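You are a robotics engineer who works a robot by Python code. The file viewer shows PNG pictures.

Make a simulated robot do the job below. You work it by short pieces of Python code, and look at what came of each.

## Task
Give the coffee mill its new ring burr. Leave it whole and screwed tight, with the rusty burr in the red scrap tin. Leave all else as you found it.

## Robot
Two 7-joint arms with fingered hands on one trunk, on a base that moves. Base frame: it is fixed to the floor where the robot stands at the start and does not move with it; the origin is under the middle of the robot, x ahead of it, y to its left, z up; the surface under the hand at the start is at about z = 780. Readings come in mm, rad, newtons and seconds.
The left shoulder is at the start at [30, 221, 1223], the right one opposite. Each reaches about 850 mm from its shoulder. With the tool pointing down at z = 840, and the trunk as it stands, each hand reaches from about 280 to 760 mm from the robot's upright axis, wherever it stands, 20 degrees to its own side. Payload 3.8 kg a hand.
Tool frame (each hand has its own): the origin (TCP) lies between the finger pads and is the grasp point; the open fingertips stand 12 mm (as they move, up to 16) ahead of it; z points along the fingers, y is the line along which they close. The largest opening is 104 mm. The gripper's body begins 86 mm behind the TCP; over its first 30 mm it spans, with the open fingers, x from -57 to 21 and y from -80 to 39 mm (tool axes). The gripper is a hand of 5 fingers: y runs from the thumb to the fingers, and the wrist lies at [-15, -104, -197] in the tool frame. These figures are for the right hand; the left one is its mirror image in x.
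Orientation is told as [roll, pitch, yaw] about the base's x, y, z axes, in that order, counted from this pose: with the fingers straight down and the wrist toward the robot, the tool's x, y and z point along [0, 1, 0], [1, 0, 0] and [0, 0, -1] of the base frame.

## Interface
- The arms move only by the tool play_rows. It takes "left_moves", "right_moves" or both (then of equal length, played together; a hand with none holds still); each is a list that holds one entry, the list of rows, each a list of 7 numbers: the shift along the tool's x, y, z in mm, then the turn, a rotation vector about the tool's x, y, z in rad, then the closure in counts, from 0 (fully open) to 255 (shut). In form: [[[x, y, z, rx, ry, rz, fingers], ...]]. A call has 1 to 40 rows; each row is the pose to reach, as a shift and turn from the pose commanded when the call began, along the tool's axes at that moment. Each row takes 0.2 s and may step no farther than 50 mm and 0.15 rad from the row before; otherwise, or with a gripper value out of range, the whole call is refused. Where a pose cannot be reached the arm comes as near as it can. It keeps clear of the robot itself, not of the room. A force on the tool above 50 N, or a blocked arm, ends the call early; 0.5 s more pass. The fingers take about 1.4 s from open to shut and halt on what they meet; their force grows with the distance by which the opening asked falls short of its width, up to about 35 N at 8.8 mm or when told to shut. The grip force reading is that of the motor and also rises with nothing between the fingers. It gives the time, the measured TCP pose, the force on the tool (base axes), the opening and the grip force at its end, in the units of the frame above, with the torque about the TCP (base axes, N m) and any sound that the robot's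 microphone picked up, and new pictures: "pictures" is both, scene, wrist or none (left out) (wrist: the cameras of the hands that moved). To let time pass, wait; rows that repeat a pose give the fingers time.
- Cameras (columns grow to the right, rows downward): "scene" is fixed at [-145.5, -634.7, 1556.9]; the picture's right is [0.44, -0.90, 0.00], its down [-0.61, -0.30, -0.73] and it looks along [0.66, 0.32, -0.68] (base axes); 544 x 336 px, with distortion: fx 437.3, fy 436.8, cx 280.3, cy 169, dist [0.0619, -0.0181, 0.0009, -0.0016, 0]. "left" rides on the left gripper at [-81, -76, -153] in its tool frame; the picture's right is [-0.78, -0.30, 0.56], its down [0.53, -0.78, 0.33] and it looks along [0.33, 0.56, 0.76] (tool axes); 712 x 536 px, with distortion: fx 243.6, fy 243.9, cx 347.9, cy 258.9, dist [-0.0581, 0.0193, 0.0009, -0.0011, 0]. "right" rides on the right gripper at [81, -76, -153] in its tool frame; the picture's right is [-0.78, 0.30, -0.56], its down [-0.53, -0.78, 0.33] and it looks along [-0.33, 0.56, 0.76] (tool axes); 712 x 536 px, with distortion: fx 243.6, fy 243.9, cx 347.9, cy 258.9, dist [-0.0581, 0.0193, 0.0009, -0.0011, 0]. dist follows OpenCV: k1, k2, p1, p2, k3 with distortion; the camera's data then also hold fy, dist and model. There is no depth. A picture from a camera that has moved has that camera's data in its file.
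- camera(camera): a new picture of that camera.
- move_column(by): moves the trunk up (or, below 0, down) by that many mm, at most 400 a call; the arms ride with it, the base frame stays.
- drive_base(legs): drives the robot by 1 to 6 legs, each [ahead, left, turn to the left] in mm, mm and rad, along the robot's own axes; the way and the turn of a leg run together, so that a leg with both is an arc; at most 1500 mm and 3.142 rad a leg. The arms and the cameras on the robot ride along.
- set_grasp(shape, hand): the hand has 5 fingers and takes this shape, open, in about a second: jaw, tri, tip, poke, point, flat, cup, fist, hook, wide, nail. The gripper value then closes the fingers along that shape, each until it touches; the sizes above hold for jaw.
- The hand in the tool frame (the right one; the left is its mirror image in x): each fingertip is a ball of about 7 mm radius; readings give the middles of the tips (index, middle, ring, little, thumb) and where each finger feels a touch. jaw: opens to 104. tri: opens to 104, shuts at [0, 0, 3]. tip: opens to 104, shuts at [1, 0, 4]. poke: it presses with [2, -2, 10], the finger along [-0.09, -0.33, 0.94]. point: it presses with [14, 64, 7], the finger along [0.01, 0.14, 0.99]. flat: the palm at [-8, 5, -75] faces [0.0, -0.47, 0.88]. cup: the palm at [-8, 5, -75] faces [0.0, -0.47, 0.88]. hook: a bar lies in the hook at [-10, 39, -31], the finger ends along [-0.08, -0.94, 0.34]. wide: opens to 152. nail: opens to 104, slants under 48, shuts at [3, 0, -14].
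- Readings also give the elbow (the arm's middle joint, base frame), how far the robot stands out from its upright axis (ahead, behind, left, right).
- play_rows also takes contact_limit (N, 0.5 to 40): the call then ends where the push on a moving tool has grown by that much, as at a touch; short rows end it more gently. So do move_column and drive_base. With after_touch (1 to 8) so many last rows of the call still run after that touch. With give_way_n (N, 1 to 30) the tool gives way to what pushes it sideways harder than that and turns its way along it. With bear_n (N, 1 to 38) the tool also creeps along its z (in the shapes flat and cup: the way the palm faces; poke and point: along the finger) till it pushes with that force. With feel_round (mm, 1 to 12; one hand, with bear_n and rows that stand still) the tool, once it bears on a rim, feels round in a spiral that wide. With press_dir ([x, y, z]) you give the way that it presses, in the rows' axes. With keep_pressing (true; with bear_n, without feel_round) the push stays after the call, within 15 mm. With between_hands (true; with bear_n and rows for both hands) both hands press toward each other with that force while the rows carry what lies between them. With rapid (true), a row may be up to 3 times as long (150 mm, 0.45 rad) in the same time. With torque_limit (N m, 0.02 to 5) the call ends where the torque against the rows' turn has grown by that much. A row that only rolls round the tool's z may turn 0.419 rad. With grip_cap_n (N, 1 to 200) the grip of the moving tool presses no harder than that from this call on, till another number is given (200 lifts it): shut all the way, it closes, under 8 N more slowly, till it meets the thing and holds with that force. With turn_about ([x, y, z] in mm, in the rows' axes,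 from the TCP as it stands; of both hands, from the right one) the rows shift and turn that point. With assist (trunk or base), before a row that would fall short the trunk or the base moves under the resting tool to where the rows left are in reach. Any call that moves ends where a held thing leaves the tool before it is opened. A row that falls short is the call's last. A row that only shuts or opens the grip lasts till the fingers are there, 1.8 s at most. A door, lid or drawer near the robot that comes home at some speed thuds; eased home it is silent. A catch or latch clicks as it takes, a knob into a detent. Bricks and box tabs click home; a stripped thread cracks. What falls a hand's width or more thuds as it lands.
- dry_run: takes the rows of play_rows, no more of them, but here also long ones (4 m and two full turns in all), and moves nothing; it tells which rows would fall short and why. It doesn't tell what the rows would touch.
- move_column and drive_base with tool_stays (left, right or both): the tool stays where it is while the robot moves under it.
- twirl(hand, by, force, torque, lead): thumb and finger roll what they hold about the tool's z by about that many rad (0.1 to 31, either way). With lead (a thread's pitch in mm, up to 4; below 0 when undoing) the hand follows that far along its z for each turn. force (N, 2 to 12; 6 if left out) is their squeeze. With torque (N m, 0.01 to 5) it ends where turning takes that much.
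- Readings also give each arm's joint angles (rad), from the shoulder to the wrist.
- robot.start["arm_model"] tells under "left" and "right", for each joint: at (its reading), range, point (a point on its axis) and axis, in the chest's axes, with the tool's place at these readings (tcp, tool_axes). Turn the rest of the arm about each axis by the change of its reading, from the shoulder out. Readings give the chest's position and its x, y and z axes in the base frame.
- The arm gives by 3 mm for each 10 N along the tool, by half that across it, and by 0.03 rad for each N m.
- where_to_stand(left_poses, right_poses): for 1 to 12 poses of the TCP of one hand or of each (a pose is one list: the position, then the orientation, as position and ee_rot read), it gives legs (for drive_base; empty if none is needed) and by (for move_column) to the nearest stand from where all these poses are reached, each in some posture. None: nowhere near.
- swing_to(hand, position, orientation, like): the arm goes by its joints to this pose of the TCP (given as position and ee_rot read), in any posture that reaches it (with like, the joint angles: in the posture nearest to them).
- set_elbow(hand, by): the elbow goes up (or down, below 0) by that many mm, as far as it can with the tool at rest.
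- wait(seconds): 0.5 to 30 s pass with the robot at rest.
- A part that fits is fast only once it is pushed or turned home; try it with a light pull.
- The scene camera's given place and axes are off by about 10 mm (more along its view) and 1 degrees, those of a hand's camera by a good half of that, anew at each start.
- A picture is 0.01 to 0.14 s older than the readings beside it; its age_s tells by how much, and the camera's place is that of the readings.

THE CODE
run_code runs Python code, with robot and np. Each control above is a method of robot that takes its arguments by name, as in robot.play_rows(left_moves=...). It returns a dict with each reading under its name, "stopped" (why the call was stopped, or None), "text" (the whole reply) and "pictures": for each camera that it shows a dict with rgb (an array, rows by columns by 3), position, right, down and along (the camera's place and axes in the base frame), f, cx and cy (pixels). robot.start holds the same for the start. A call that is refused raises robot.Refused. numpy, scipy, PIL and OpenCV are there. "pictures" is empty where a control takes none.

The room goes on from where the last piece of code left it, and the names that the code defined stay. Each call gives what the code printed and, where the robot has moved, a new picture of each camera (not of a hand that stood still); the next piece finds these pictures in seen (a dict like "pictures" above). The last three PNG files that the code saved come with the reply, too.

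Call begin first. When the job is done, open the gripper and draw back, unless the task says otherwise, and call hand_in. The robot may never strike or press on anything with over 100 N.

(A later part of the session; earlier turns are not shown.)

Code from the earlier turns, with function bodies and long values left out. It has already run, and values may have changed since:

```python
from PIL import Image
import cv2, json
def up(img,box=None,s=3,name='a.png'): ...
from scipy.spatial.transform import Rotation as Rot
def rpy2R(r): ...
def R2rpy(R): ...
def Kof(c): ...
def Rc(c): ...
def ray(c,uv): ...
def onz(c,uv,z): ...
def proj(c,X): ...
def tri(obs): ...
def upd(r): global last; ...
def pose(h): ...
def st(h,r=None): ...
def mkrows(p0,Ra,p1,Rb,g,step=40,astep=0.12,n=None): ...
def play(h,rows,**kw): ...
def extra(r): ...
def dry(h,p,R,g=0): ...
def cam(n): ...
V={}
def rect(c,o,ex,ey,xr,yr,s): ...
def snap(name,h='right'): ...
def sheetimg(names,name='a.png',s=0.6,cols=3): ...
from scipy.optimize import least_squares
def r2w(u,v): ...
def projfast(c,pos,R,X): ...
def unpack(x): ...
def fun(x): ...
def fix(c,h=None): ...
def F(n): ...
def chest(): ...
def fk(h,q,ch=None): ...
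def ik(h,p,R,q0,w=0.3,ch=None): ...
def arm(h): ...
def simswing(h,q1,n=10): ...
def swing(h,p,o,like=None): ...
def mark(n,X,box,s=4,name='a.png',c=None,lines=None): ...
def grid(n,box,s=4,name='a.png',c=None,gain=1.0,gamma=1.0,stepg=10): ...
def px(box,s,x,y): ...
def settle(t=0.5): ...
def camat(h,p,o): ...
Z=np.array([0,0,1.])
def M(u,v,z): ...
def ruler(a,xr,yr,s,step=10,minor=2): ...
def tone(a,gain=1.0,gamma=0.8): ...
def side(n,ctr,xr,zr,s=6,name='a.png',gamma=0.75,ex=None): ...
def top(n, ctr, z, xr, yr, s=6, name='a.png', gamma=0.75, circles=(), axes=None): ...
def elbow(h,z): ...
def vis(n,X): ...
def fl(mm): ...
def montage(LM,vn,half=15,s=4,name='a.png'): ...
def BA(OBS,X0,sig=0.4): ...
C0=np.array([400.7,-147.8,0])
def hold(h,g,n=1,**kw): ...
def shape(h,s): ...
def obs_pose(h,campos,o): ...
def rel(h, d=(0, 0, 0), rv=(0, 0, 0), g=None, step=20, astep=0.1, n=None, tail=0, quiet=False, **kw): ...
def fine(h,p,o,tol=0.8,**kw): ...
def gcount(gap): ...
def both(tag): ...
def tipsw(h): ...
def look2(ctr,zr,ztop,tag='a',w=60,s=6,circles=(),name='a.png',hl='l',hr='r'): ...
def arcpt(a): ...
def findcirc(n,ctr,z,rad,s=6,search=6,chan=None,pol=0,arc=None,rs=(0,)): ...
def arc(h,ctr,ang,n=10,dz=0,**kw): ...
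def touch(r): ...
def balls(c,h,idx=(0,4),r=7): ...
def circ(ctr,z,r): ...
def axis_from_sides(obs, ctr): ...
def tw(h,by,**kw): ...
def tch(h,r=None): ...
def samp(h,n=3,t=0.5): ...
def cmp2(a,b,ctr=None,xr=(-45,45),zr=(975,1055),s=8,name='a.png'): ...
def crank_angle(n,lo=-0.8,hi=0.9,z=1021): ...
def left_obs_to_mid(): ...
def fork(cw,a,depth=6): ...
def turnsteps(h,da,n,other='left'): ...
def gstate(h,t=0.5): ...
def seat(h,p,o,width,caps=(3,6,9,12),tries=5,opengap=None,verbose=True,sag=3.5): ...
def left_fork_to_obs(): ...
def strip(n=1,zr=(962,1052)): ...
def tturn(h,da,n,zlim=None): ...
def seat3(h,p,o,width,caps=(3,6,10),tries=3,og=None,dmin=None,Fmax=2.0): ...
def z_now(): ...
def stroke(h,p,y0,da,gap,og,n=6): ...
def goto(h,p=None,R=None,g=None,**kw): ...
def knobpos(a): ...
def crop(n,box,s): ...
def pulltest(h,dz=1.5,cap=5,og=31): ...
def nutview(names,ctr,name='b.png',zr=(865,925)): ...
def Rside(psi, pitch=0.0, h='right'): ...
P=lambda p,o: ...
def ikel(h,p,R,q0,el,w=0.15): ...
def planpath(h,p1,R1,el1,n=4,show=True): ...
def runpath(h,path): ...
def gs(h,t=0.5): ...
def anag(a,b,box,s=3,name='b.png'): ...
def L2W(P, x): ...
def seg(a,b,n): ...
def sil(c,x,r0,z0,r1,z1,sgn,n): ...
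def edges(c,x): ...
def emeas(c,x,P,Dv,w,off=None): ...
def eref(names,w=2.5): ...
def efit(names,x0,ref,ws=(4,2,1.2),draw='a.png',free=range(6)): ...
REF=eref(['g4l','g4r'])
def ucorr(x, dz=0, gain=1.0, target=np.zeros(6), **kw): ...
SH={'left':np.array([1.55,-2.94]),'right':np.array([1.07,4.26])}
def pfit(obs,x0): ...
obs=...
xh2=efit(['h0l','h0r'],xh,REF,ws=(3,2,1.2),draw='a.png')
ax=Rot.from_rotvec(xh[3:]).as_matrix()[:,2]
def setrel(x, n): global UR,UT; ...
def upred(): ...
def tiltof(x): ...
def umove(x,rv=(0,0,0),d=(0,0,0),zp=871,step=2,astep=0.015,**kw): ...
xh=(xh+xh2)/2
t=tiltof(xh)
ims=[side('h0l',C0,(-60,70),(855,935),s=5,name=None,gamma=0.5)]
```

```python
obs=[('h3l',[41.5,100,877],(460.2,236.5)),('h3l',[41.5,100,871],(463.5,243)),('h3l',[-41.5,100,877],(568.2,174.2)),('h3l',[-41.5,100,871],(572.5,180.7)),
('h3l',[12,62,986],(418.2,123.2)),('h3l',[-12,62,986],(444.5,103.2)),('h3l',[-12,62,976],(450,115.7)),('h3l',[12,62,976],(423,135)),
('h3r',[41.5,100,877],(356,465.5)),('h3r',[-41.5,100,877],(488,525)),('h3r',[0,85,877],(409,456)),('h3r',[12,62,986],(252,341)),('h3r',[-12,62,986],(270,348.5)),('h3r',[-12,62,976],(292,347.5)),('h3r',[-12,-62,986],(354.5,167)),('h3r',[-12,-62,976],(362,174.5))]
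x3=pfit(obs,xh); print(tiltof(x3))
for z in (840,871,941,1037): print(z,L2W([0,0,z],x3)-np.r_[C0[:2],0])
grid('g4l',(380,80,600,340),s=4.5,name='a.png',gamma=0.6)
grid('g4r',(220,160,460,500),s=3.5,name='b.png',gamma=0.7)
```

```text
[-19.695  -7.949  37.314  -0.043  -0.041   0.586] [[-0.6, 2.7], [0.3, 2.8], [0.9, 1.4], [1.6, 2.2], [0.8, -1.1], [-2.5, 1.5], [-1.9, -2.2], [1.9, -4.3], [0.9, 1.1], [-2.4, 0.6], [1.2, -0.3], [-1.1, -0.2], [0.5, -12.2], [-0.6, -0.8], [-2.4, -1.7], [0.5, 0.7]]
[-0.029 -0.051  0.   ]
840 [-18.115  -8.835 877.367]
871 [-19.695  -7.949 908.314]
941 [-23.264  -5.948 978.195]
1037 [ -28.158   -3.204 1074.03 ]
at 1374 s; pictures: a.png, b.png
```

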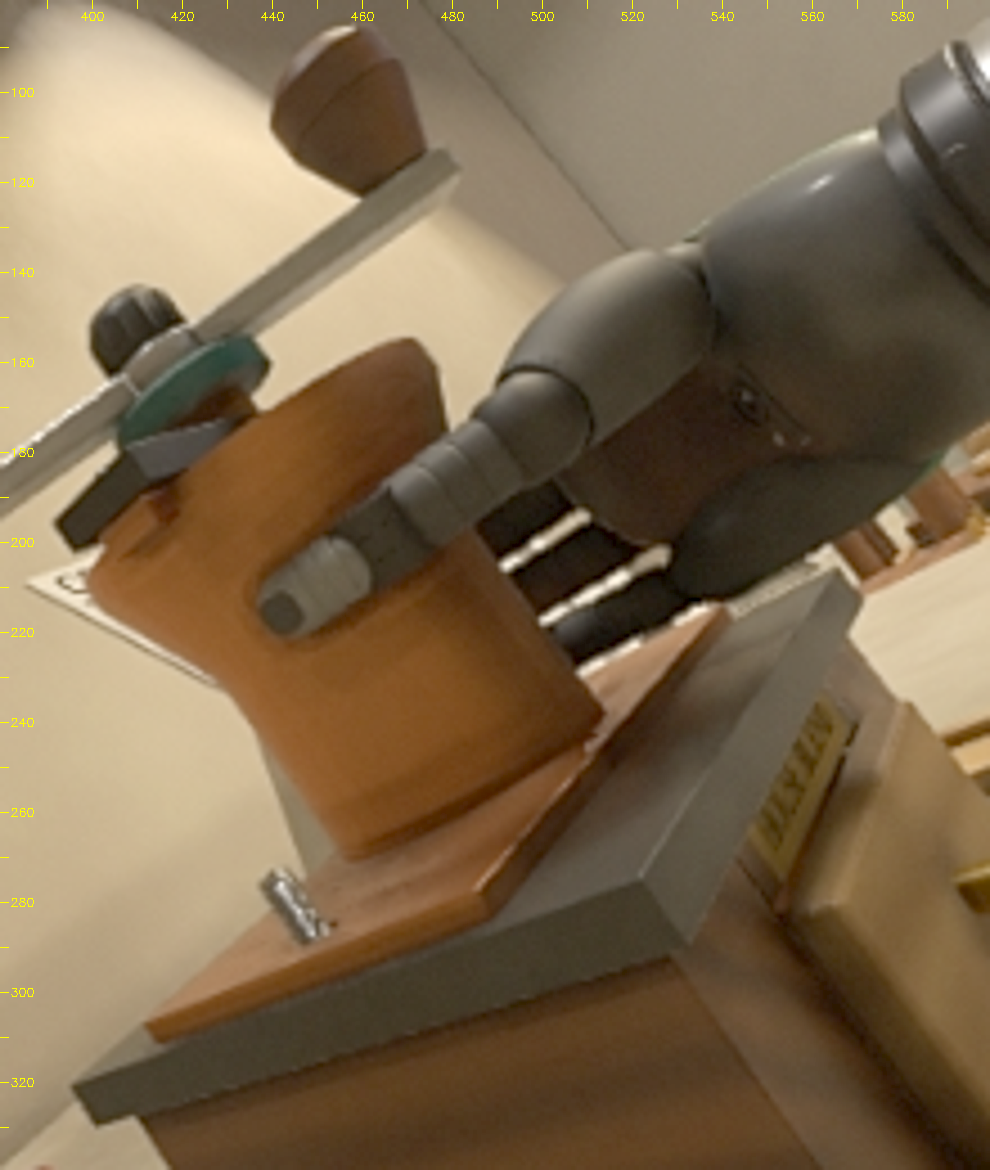

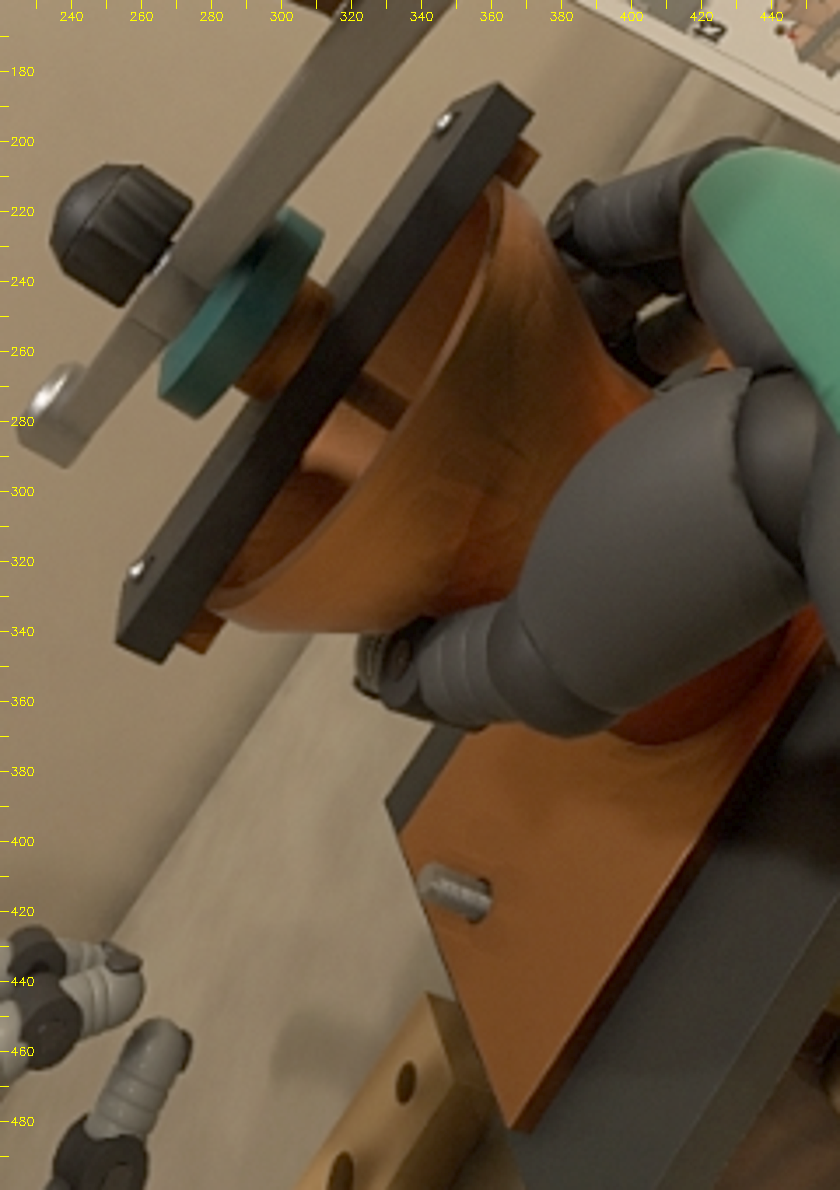

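```python
ims=[]
def lv(n,xr=(-60,80),zr=(855,985),s=3.5): return side(n,C0,xr,zr,s=s,name=None,gamma=0.55)
for d in ([2.0,0.8,0],[1.0,0.4,3],[-0.3,0,5]):
    rel('right',d,step=1.5,quiet=True); Fm=gs('right'); snap('t','left'); ims.append(lv('t'))
    if np.hypot(Fm[0],Fm[1])>5 or Fm[2]<-14: break
Image.fromarray(np.hstack(ims)).save('a.png')
```

```text
right p [409.1, -142.3, 964.2] o [1.515, -0.021, -1.222] F [1.23, -0.38, -11.28] M [0.1, -0.39, -0.04] gap 36.3 gf 28.1 T [[9.4, 36.2, -44.4], [-11.3, 20.6, -3.1], [-27.1, 22.1, -2.4], [-43.3, 31.1, -37.6], [-2.7, -34.6, -22.5]]
right p [410.8, -143.0, 967.9] o [1.516, -0.016, -1.222] F [1.03, 0.45, -10.3] M [-0.01, -0.49, 0.18] gap 35.2 gf 28.4 T [[10.1, 35.7, -40.8], [-10.8, 28.0, -11.9], [-26.7, 24.2, -6.8], [-45.3, 29.8, -48.6], [-3.5, -35.5, -26.6]]
right p [408.8, -142.1, 971.9] o [1.509, -0.016, -1.223] F [-0.09, 0.22, -12.26] M [0.13, -0.42, 0.02] gap 34.5 gf 27.9 T [[9.1, 34.8, -44.7], [-12.2, 30.2, -12.5], [-26.7, 28.8, -6.0], [-43.4, 35.1, -34.4], [-1.6, -33.7, -25.2]]
at 1379 s; pictures: scene, right, a.png
```

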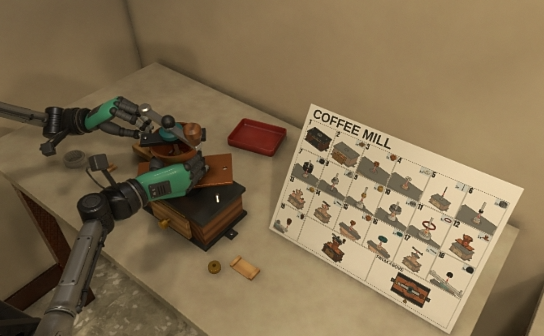

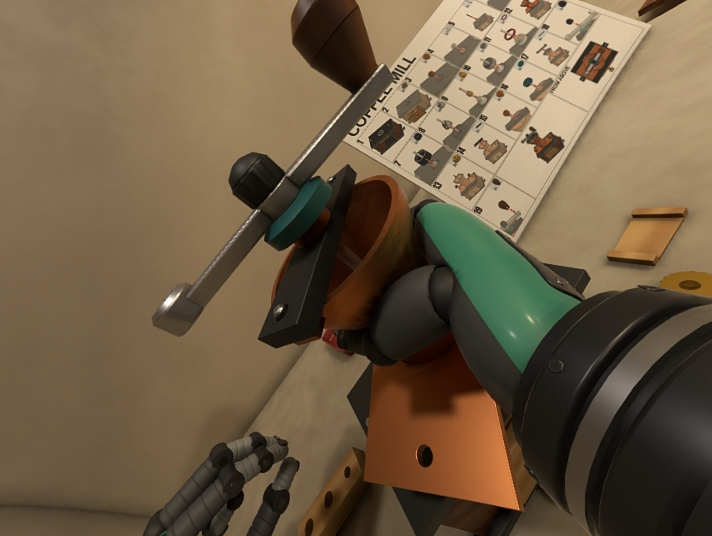

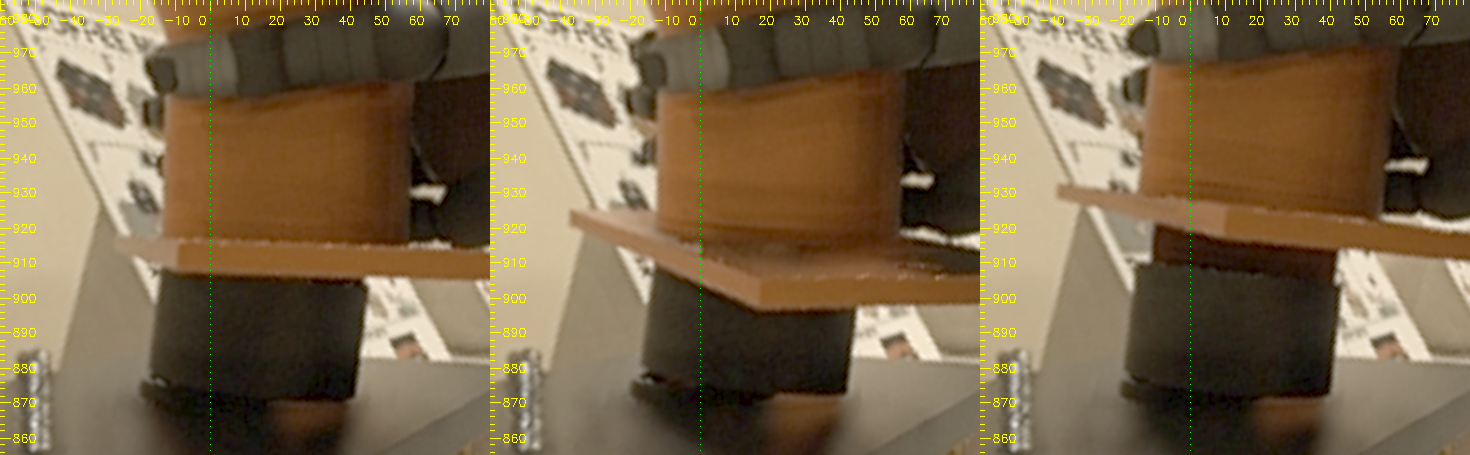

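```python
r=rel('right',[-1,0,60],step=6,quiet=True); print(r['stopped']); extra(r); gs('right'); both('h4')
side('h4l',C0,(-100,120),(850,1140),s=3.5,name='a.png',gamma=0.55)
```

```text
None
  | right joints allow a turn about the tool's z of: [1.047, -3.665]
right p [407.0, -143.4, 1033.0] o [1.509, -0.016, -1.223] F [-0.09, -0.08, -12.1] M [0.14, -0.37, 0.03] gap 34.5 gf 27.8 T [[8.6, 33.5, -45.8], [-11.8, 29.8, -12.5], [-27.7, 27.7, -5.7], [-42.9, 35.1, -35.1], [-2.8, -34.4, -26.2]]
at 1382 s; pictures: scene, right, a.png
```

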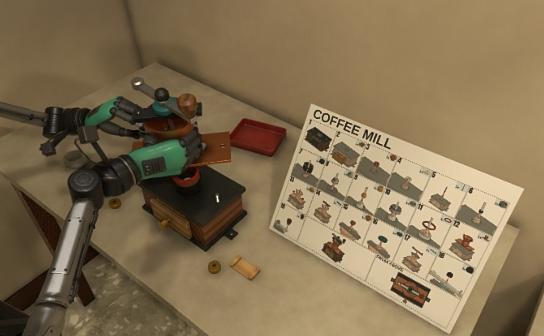

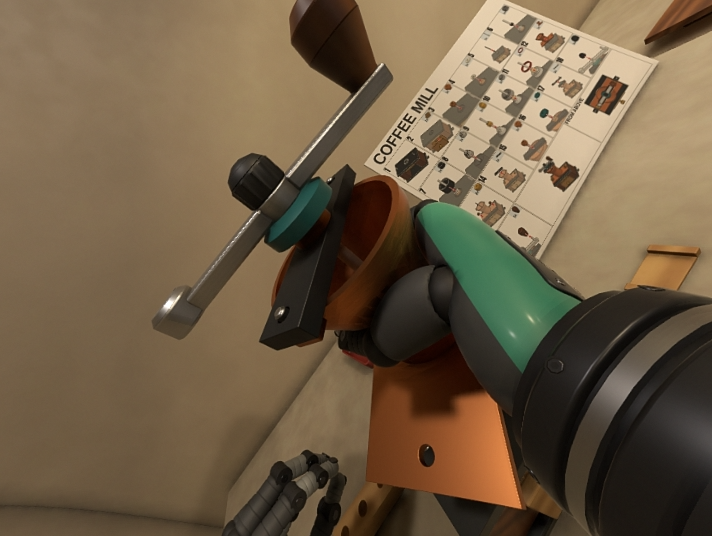

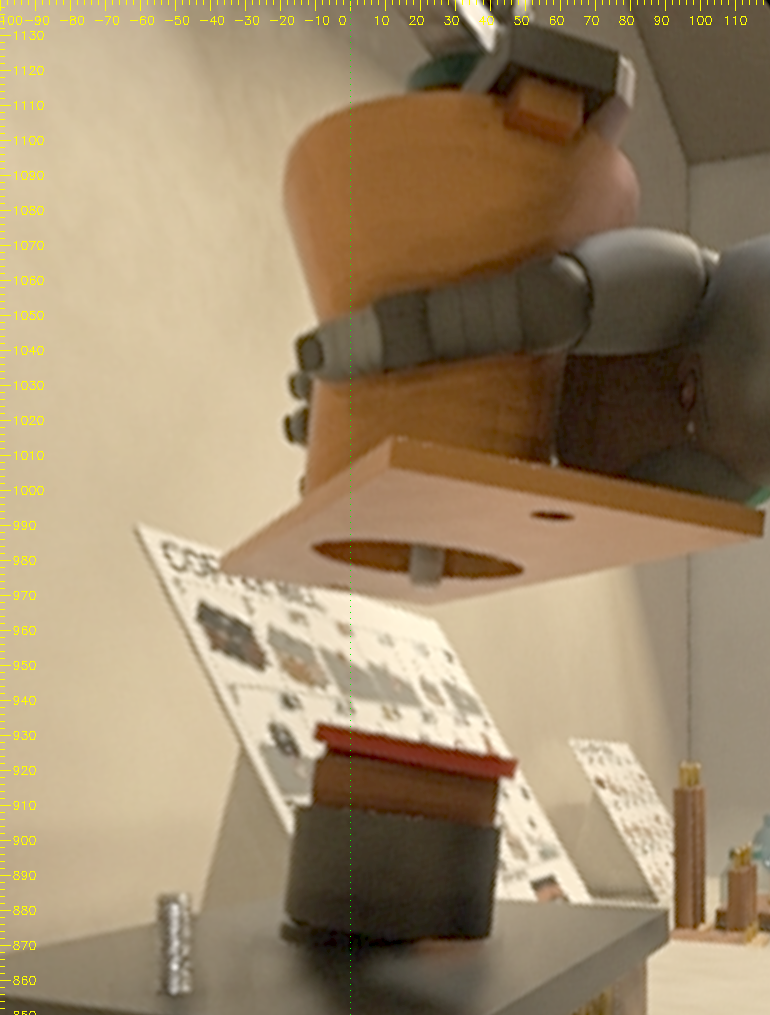

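```python
grid('h4l',(350,20,560,240),s=5,name='a.png',gamma=0.6)
grid('h4r',(240,140,540,530),s=3,name='b.png',gamma=0.7)
```

```text
at 1382 s; pictures: a.png, b.png
```

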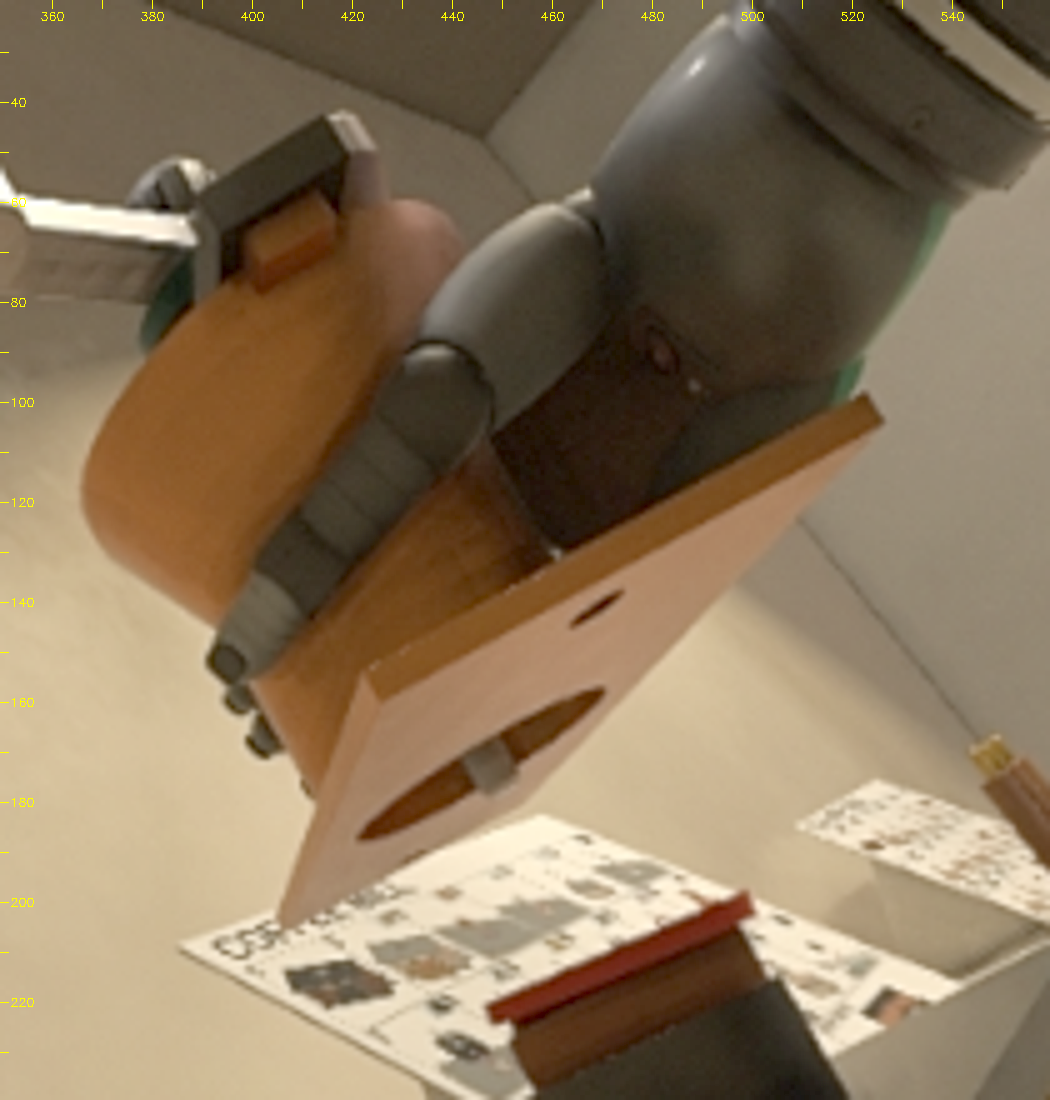

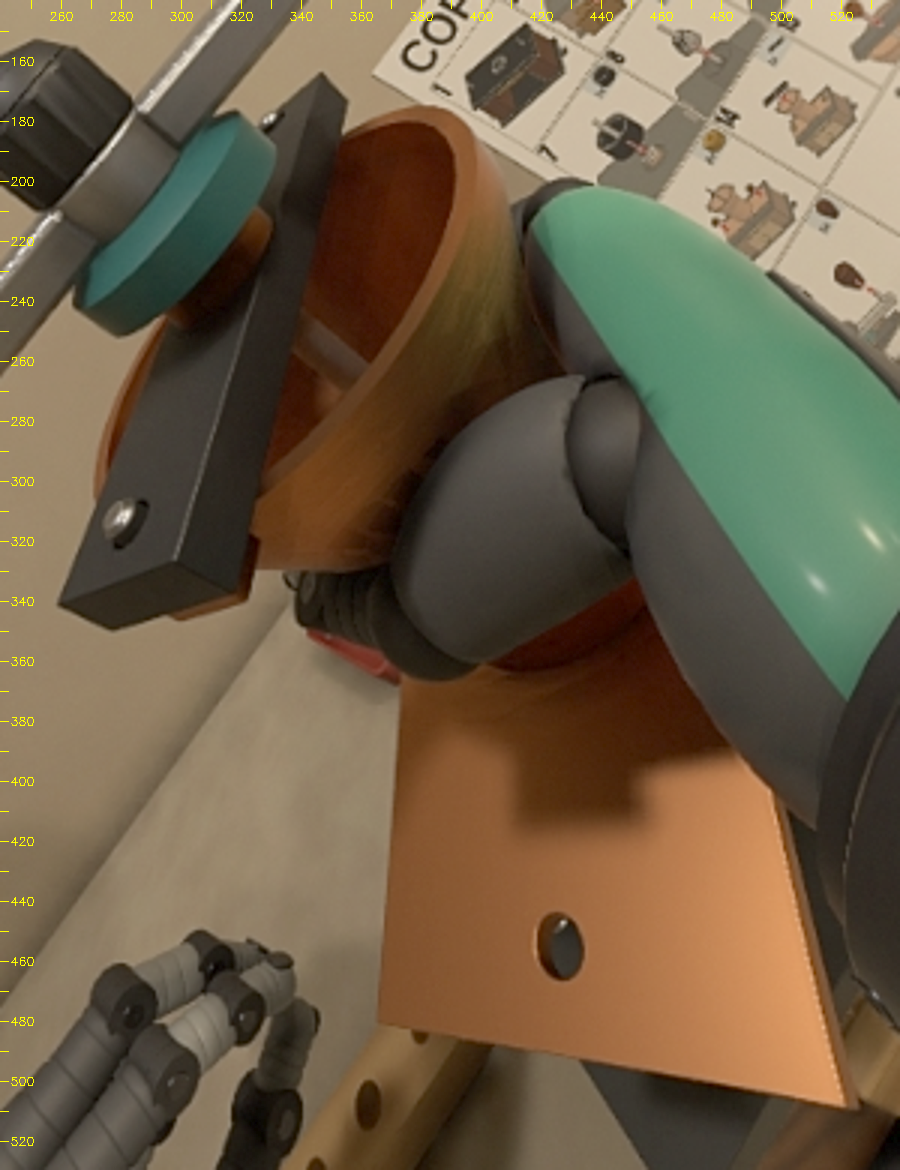

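```python
PT={'pBL':[41.5,100,877],'pBLb':[41.5,100,871],'pFL':[-41.5,100,877],'pFLb':[-41.5,100,871],'pBRb':[41.5,-100,871],'pFRb':[-41.5,-100,871],'pFR':[-41.5,-100,877],'pBR':[41.5,-100,877],'hL':[0,85,877],'hLb':[0,85,871],'hR':[0,-85,877],
'bBL':[12,62,986],'bFL':[-12,62,986],'bFLb':[-12,62,976],'bBLb':[12,62,976],'bFR':[-12,-62,986],'bFRb':[-12,-62,976]}
OB={'g4':[('l','pBL',(412.4,308)),('l','pBLb',(415.1,311.6)),('l','pFL',(486.7,278.4)),('l','pFLb',(489.8,283.8)),('l','pFR',(540.4,214.2)),('l','bBL',(392.4,195.1)),('l','bBLb',(396.9,202.7)),('l','bFL',(408.9,179.6)),('l','bFLb',(412.9,186.2)),
('r','pBL',(334,398.6)),('r','pFL',(365.4,482.3)),('r','hL',(356.9,417.4)),('r','bBL',(254.9,329.1)),('r','bFL',(253.1,343.1)),('r','bFLb',(266,350)),('r','bFR',(362,183.4)),('r','bFRb',(373.4,192.6))],
'h4':[('l','pBL',(423.4,153.8)),('l','pBLb',(426.2,160.4)),('l','pFL',(523.4,98.4)),('l','pFLb',(527,104)),('l','pBRb',(407,205.6)),('l','pFRb',(454.2,181.8)),('l','hLb',(469.4,141.8)),('l','bBL',(389.4,61)),('l','bFL',(415.2,43)),('l','bFLb',(419.4,50.4)),('l','bBLb',(393.4,68.6)),
('r','pBL',(365.7,480.3)),('r','pFL',(521,508.3)),('r','hL',(426.7,455.3)),('r','bBL',(259.3,341.3)),('r','bFL',(298.3,326.7)),('r','bBLb',(277.3,350)),('r','bFLb',(318.7,336.7)),('r','bFR',(347.7,164)),('r','bFRb',(356,173.7))],
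'h3':[('l','pBL',(460.2,236.5)),('l','pBLb',(463.5,243)),('l','pFL',(568.2,174.2)),('l','pFLb',(572.5,180.7)),('l','bBL',(418.2,123.2)),('l','bFL',(444.5,103.2)),('l','bFLb',(450,115.7)),('r','pBL',(356,465.5)),('r','pFL',(488,525)),('r','hL',(409,456)),('r','bBL',(252,341)),('r','bFR',(354.5,167)),('r','bFRb',(362,174.5))],
'h0':[('l','pBL',(436.2,239.2)),('l','pBLb',(439.2,246.2)),('l','pFL',(547,188)),('l','pFLb',(550,195.5)),('l','bBL',(414.2,123.7)),('l','bFL',(442.5,106.7)),('l','bFLb',(448.2,118.2)),('r','pBL',(335.5,444.5)),('r','pFL',(447.5,515)),('r','hL',(385.5,444)),('r','bBL',(247.5,329.5)),('r','bFR',(367,155.5)),('r','bFRb',(374.5,163))]}
def adj(c,m):
    d=dict(c); R=Rc(c); d['position']=c['position']+R@m[:3]; R=R@Rot.from_rotvec(m[3:]/1000).as_matrix(); d['right'],d['down'],d['along']=R.T; return d
def mpt(k,g):
    u,v,z=PT[k]
    if k[0]=='p': return [np.sign(u)*g[0],np.sign(v)*g[1],871+(g[2] if z>872 else 0)]
    if k[0]=='h': return [0,v,871+(g[2] if z>872 else 0)]
    return [np.sign(u)*g[3],np.sign(v)*g[4],g[5] if z>980 else g[6]]
g0=np.array([41.5,100,6,12,62,986,976.])
def fb(y):
    g=y[:7]; ml=y[7:13]; mr=y[13:19]; X={'g4':np.zeros(6),'h4':y[19:25],'h3':y[25:31],'h0':y[31:37]}; res=[]
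    for n,ob in OB.items():
        cs={'l':adj(F(n+'l'),ml),'r':adj(F(n+'r'),mr)}
        for s,k,uv in ob: res.append((proj(cs[s],L2W(mpt(k,g),X[n]))-(np.array(uv)-0.5))/0.7)
    return np.r_[np.concatenate(res),(g-g0)/2,ml[:3]/3,ml[3:]/8,mr[:3]/3,mr[3:]/8]
y0=np.r_[g0,np.zeros(12),[-18,-8,108,0,-0.09,0.8],x3,xh]
s=least_squares(fb,y0,loss='soft_l1',x_scale='jac'); y=s.x
GEO=y[:7]; ML=y[7:13]; MR=y[13:19]; x4=y[19:25]
print(GEO,ML,MR,x4,tiltof(x4),y[25:31],y[31:37],sep='\n')
k=0
for n,ob in OB.items():
    print(n,[(o[0],o[1],(s.fun[k+2*i:k+2*i+2]*0.7).round(1).tolist()) for i,o in enumerate(ob) if abs(s.fun[k+2*i:k+2*i+2]).max()>1.8]); k+=2*len(ob)
```

```text
[ 41.646  99.751   5.524  13.827  61.282 984.85  975.735]
[-1.14   4.163  0.002  3.332 -1.708  1.874]
[-0.268 -2.56   2.128 -5.629 -2.278 -0.926]
[-15.471  -7.575 108.11   -0.056  -0.115   0.763]
[-0.008 -0.125  0.   ]
[-16.401  -6.724  36.909  -0.032  -0.056   0.619]
[-13.031  -8.051  38.608  -0.006  -0.147   0.48 ]
g4 [('l', 'bBL', [-0.2, 1.5]), ('r', 'bBL', [0.5, -2.7])]
h4 [('l', 'pFRb', [0.6, -1.6]), ('l', 'bBL', [-0.1, -1.6]), ('l', 'bBLb', [0.4, -1.5])]
h3 [('l', 'bFL', [-0.2, 1.7]), ('l', 'bFLb', [-0.2, -2.9]), ('r', 'pBL', [-0.6, 2.5]), ('r', 'bFR', [-1.1, -1.7])]
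h0 [('l', 'bFLb', [-1.1, -3.8]), ('r', 'bFRb', [0.6, 2.5])]
at 1382 s; pictures: none, as the robot has not moved
```

```python
setrel(x4,'h4r')
umove(upred(),-tiltof(x4),zp=941,step=4,astep=0.03); gs('right'); print(upred(),tiltof(upred()))
def handfor(pos,yaw):  # hand pose that puts the plate's bottom centre at pos, level, with yaw (relative to the mill)
    Ru=Rot.from_rotvec([0,0,yaw]).as_matrix(); R=Ru@UR.T; return np.array(pos,float)-R@UT,R
p1,R1=handfor([330,-330,979],0.55); p2,R2=handfor([290,-480,930],0.3); p3,R3=handfor([290,-480,800],0.3)
print(p1,p2,p3,R2rpy(R3))
p0,R0=pose('right'); rows=[]
for p,R in ((p1,R1),(p2,R2),(p3,R3)):
    rows.append([*(R0.T@(p-p0)).tolist(),*Rot.from_matrix(R0.T@R).as_rotvec().tolist(),255])
print(robot.dry_run(right_moves=[rows])['text'])
```

```text
right p [405.2, -143.1, 1027.7] o [1.397, 0.031, -1.223] F [0.01, 0.24, -11.36] M [0.11, -0.39, -0.01] gap 34.3 gf 27.5 T [[8.7, 34.7, -42.4], [-13.1, 31.3, -13.0], [-28.2, 28.2, -5.4], [-44.4, 37.6, -32.6], [-3.9, -33.4, -26.3]]
[-23.626  -6.983 105.769  -0.003  -0.002   0.765] [-0.002 -0.003  0.   ]
[ 360.118 -324.749 1029.861] [ 320.481 -482.363  980.861] [ 320.481 -482.363  850.861] [ 1.395  0.034 -1.688]
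every row is in reach
right fingertips at the last pose, as now bent (base frame): [[321.0, -504.0, 854.0], [322.0, -498.0, 838.0], [313.0, -505.0, 823.0], [295.0, -522.0, 812.0], [323.0, -457.0, 846.0]]
at 1384 s; pictures: scene, right
```

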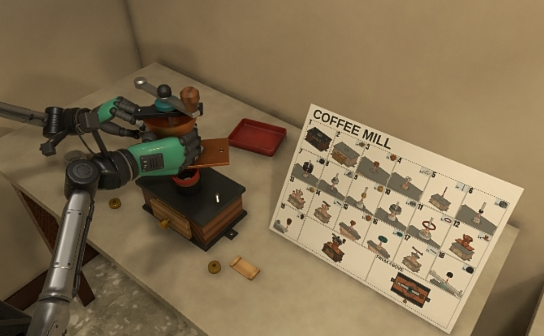

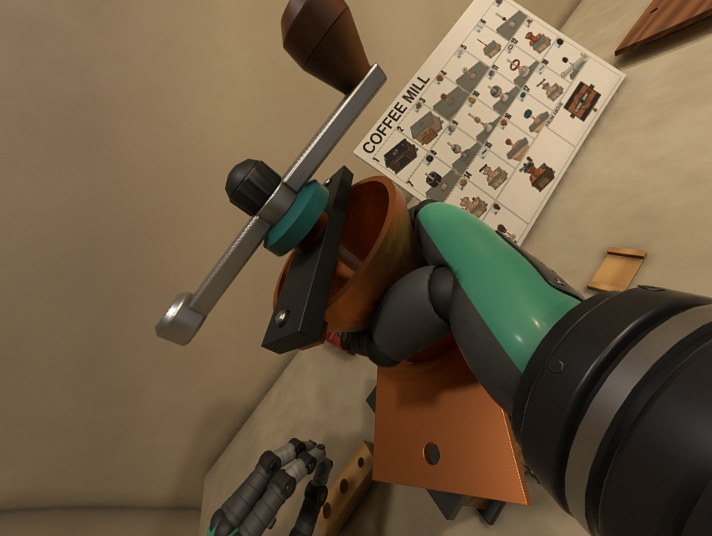

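```python
goto('right',p1,R1,step=12,astep=0.03,quiet=True); gs('right')
goto('right',p2,R2,step=12,astep=0.03,quiet=True); gs('right'); arm('right')
goto('right',p3+Z*8,R3,step=10,astep=0.03,quiet=True); gs('right'); arm('right')
both('h5')
r=robot.camera(camera='scene'); V['h5s']=r['pictures']['scene']
grid('h5r',(140,0,560,536),s=2,name='a.png',gamma=0.7,stepg=20)
```

```text
!! None ['right hand out of reach, approached as far as the arm can: row 19 (row 19: joint 5 at its end (1 is at the shoulder); short by 7.0 mm and 0.052 rad)']
Traceback (most recent call last):
  File "code147", line 1, in <module>
    goto('right',p1,R1,step=12,astep=0.03,quiet=True); gs('right')
    ~~~~^^^^^^^^^^^^^^^^^^^^^^^^^^^^^^^^^^^^^^^^^^^^^
  File "code87", line 13, in goto
    if 'contact_limit' not in kw: raise RuntimeError('move stopped')
                                  ^^^^^^^^^^^^^^^^^^^^^^^^^^^^^^^^^^
RuntimeError: move stopped
at 1388 s; pictures: scene, right
```

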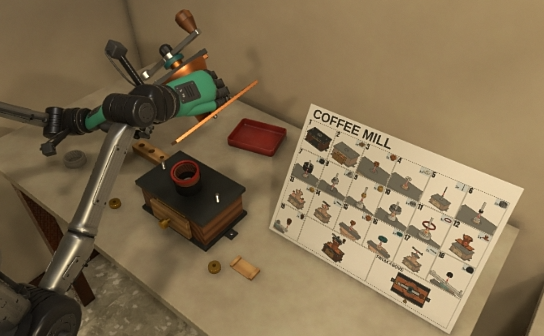

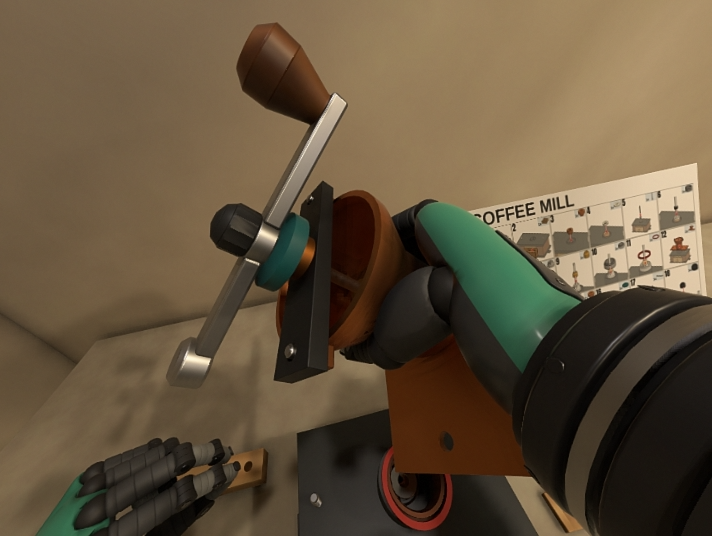

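```python
R0=np.array([[0,1.,0],[1,0,0],[0,0,-1]])
def rpy2R(r): return Rot.from_euler('xyz',r).as_matrix()@np.array([[0,1.,0],[1,0,0],[0,0,-1]])
def R2rpy(R): return Rot.from_matrix(R@np.array([[0,1.,0],[1,0,0],[0,0,-1]]).T).as_euler('xyz')
print(upred(),tiltof(upred()))
Rb_=rpy2R([1.397,0.031,-1.223]); pb_=np.array([405.2,-160,1050.])
r=dry('right',pb_,Rb_,g=255)
if 'every row' in r['text']:
    goto('right',pb_,Rb_,step=6,astep=0.04,quiet=True); gs('right'); arm('right'); both('h6')
    anag('h4r','h6r',(140,0,560,536),2,'a.png')
```

```text
[ 44.76  -47.378 176.038  -0.431   0.513   1.114] [-0.607  0.184  0.   ]
every row is in reach
right fingertips at the last pose, as now bent (base frame): [[418.0, -182.0, 1056.0], [419.0, -177.0, 1040.0], [413.0, -191.0, 1025.0], [400.0, -205.0, 1015.0], [395.0, -130.0, 1044.0]]
right p [404.9, -156.4, 1051.1] o [1.398, 0.033, -1.221] F [0.41, -0.1, -11.48] M [0.13, -0.32, 0.02] gap 34.2 gf 28.4 T [[7.1, 33.9, -22.7], [-10.8, 30.8, -16.5], [-27.8, 28.2, -6.1], [-45.5, 34.4, -34.7], [-1.8, -35.8, -28.0]]
right q [-0.271, 0.084, -0.34, 2.169, 2.119, 0.778, -0.696] elbow [-121.7, -235.1, 1009.5]
at 1393 s; pictures: scene, right, a.png
```

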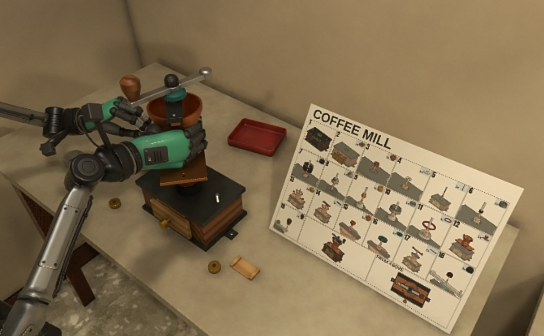

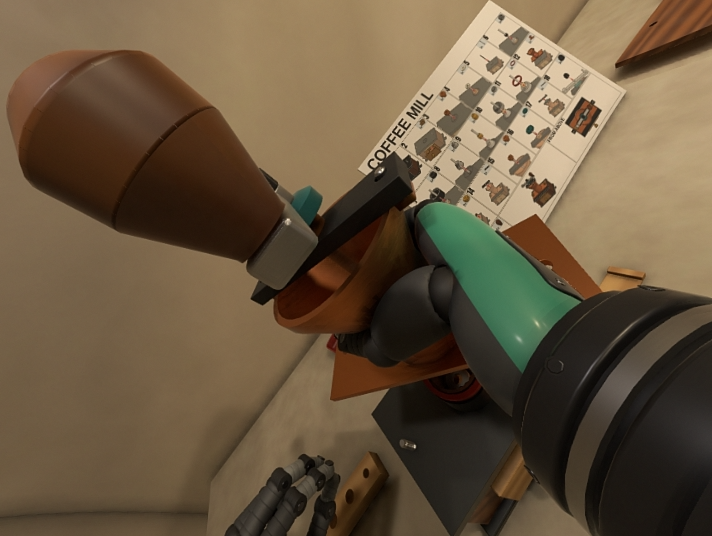

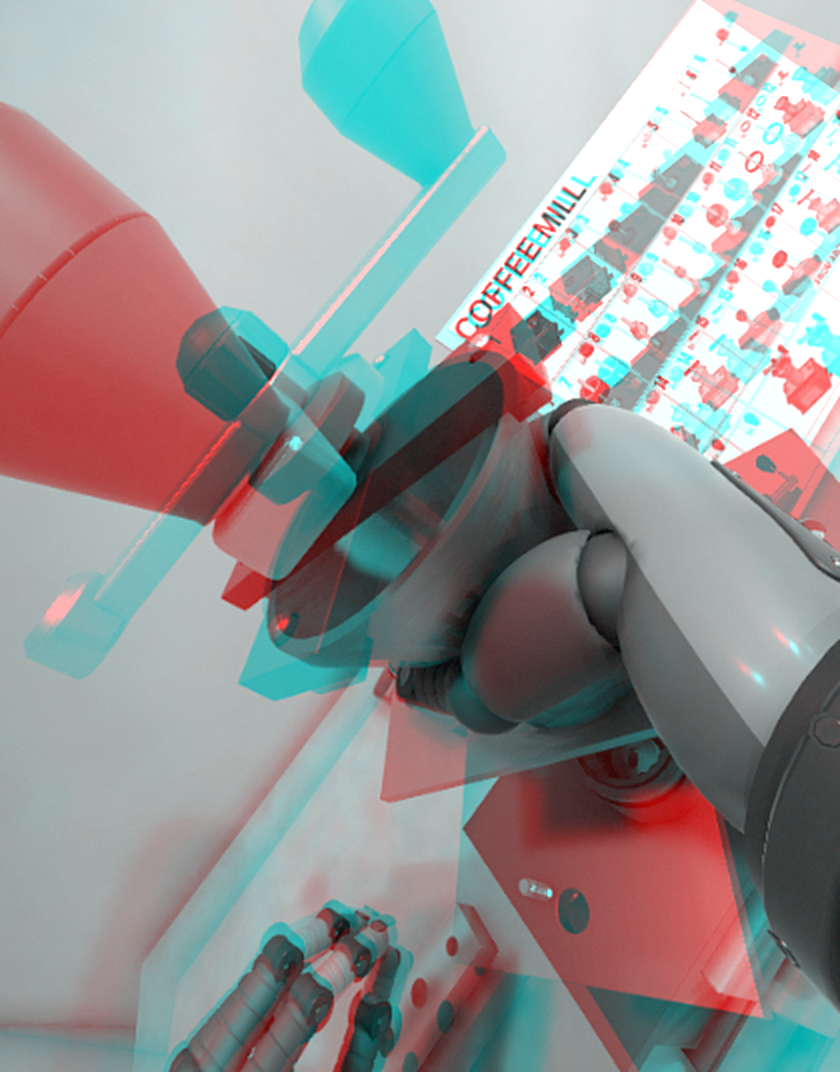

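```python
hold('right',255,grip_cap_n=18); gs('right')
Rb_=rpy2R([1.397,0.031,-1.223])
for p in ([370,-300,1040],[310,-470,960],[310,-470,880]):
    r=dry('right',p,Rb_,g=255)
    if 'every row' not in r['text']: break
    goto('right',p,Rb_,step=10,quiet=True); gs('right'); arm('right')
both('h7')
r=robot.camera(camera='scene'); V['h7s']=r['pictures']['scene']
grid('h7s',(150,150,380,336),s=4,name='a.png',gamma=0.7)
```

```text
right p [405.0, -156.4, 1051.1] o [1.398, 0.032, -1.223] F [-0.25, 0.23, -11.6] M [0.15, -0.28, 0.0] gap 34.7 gf 17.7 T [[7.2, 33.1, -22.0], [-13.8, 32.0, -16.9], [-28.5, 27.8, -5.8], [-43.9, 34.3, -39.9], [-4.0, -35.4, -27.4]]
every row is in reach
right fingertips at the last pose, as now bent (base frame): [[381.0, -321.0, 1044.0], [377.0, -315.0, 1027.0], [374.0, -327.0, 1013.0], [365.0, -349.0, 1000.0], [360.0, -275.0, 1035.0]]
right p [368.0, -299.7, 1039.5] o [1.398, 0.027, -1.227] F [-0.75, 0.53, -12.28] M [0.13, -0.14, 0.23] gap 36.9 gf 17.7 T [[7.8, 36.0, -22.7], [-12.2, 31.9, -16.2], None, None, [-3.5, -37.1, -29.7]]
right q [-0.513, 0.417, 0.021, 2.274, 2.393, 0.621, -0.527] elbow [-173.8, -339.9, 1053.1]
every row is in reach
right fingertips at the last pose, as now bent (base frame): [[326.0, -496.0, 963.0], [321.0, -485.0, 947.0], [317.0, -501.0, 932.0], [305.0, -536.0, 918.0], [301.0, -443.0, 952.0]]
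right p [311.6, -470.5, 959.5] o [1.403, 0.031, -1.229] F [0.16, 0.28, -12.06] M [0.1, -0.3, 0.03] gap 35.8 gf 17.6 T [[8.1, 35.9, -41.2], [-10.7, 31.2, -15.1], [-29.2, 36.8, -26.9], [-50.5, 28.4, -67.1], [-4.1, -35.1, -24.6]]
right q [-0.625, 0.304, 0.478, 1.901, 2.274, -0.021, -0.267] elbow [-209.1, -321.7, 1060.2]
every row is in reach
right fingertips at the last pose, as now bent (base frame): [[322.0, -494.0, 883.0], [318.0, -483.0, 868.0], [314.0, -497.0, 853.0], [304.0, -535.0, 840.0], [300.0, -446.0, 874.0]]
right p [309.6, -471.5, 882.4] o [1.392, 0.031, -1.219] F [0.09, 0.48, -11.3] M [0.11, -0.31, -0.01] gap 36.0 gf 18.2 T [[6.9, 36.4, -25.7], [-11.4, 31.5, -14.0], [-29.0, 37.1, -27.5], [-52.1, 28.1, -69.0], [-3.7, -34.9, -25.4]]
right q [-0.403, 0.072, 0.585, 1.614, 2.194, -0.318, -0.475] elbow [-159.4, -257.3, 1018.6]
at 1406 s; pictures: scene, right, a.png
```

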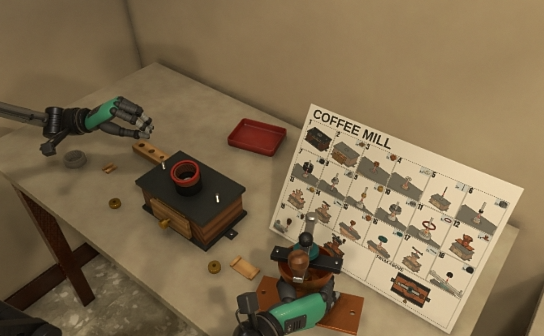

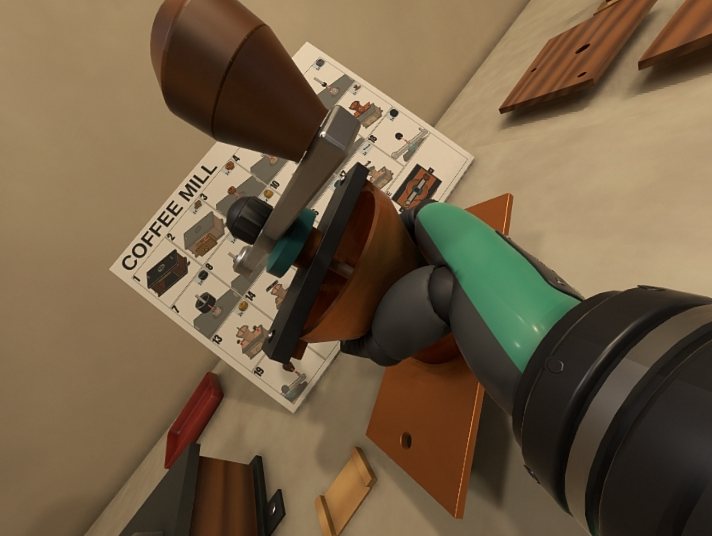

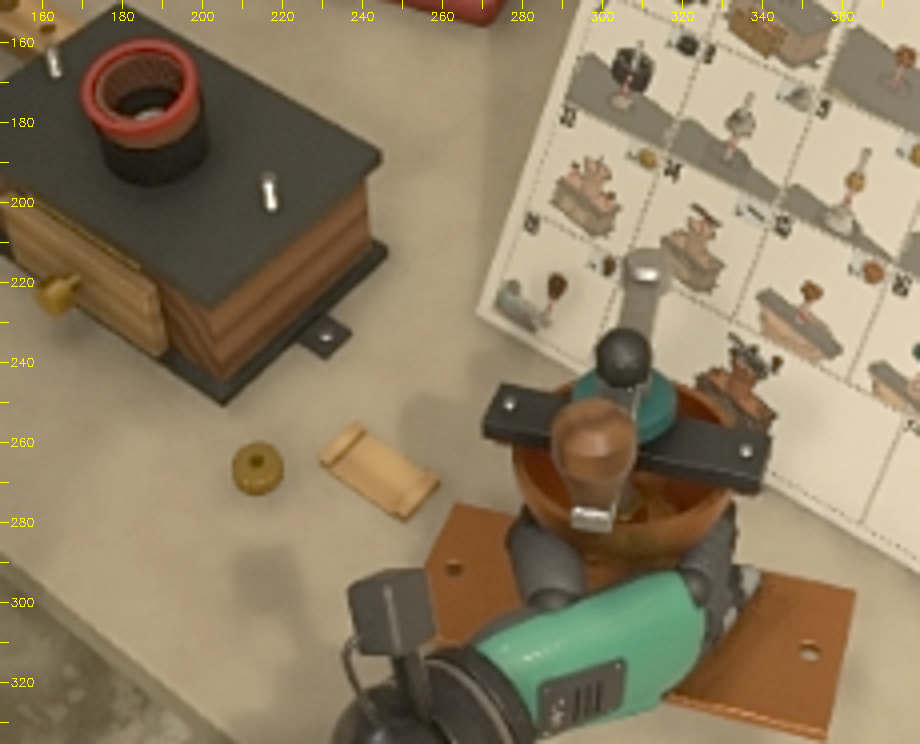

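```python
def cfix(n): return adj(F(n),ML if V[n]['hand']=='left' else MR)
def pfit2(obs,x0):
    def f(x): return np.concatenate([proj(cfix(n),L2W(mpt(k,GEO),x))-(np.array(uv)-0.5) for n,k,uv in obs])
    s=least_squares(f,x0,loss='soft_l1',x_scale=[1,1,1,.01,.01,.01]); print(s.x,'tilt',tiltof(s.x),s.fun.reshape(-1,2).round(1).tolist()); return s.x
x7=pfit2([('h7r','pBL',(366.5,433.5)),('h7r','pFL',(457,517)),('h7r','hL',(405.5,441)),('h7r','pFR',(510,194)),('h7r','bFR',(361,163)),('h7r','bFL',(269,358))],np.array([-115,-335,-42,0,0,0.4]))
a=grid('h7r',(240,140,540,530),s=3,name=None,gamma=0.7)
for k in PT:
    q=(proj(cfix('h7r'),L2W(mpt(k,GEO),x7))+0.5-[240,140])*3; cv2.circle(a,tuple(q.astype(int).tolist()),3,(0,255,0),-1)
Image.fromarray(a).save('a.png')
```

```text
[-131.202 -343.584  -49.8     -0.097    0.192    0.337] tilt [-0.127  0.172  0.   ] [[-0.4, 1.0], [-1.9, 0.3], [1.2, -0.4], [-0.0, -0.1], [-0.7, -0.6], [3.6, 0.0]]
at 1406 s; pictures: a.png
```

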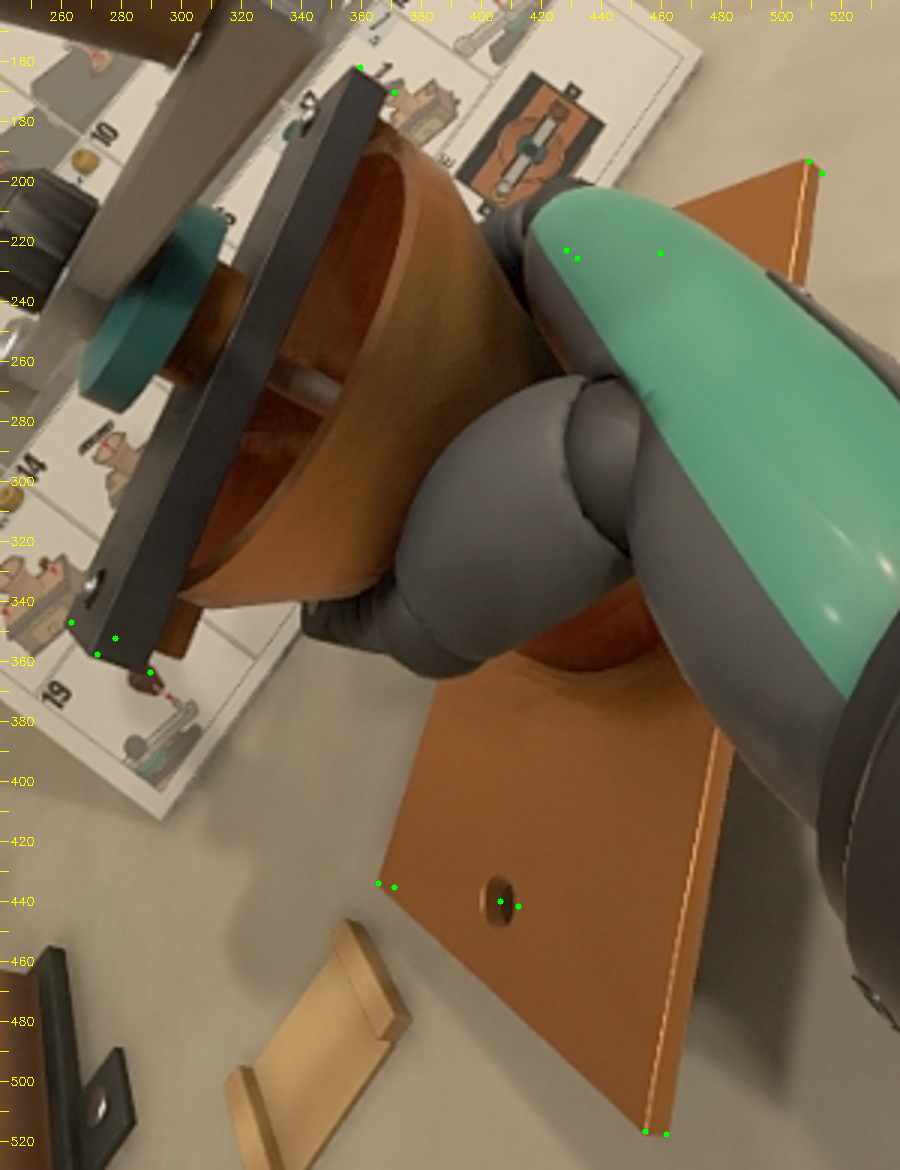

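```python
setrel(x7,'h7r')
umove(upred(),-tiltof(x7)*0.85,d=[-8,0,0],zp=900,step=4,astep=0.03); gs('right'); xx=upred(); print(xx,tiltof(xx)); arm('right')
snap('h8','right'); im=anag('h7r','h8',(140,0,560,536),2,'a.png')
```

```text
right p [295.5, -473.7, 886.3] o [1.569, 0.079, -1.212] F [0.41, 0.48, -11.26] M [0.12, -0.33, 0.01] gap 35.8 gf 18.2 T [[9.3, 35.9, -41.2], [-11.4, 31.2, -14.9], [-29.6, 36.7, -28.3], [-48.8, 29.7, -61.8], [-2.9, -34.8, -26.1]]
[-135.675 -338.784  -52.922   -0.017    0.026    0.335] [-0.021  0.023  0.   ]
right q [-0.34, -0.007, 0.688, 1.527, 2.314, -0.518, -0.532] elbow [-144.2, -237.4, 1011.4]
at 1408 s; pictures: scene, right, a.png
```

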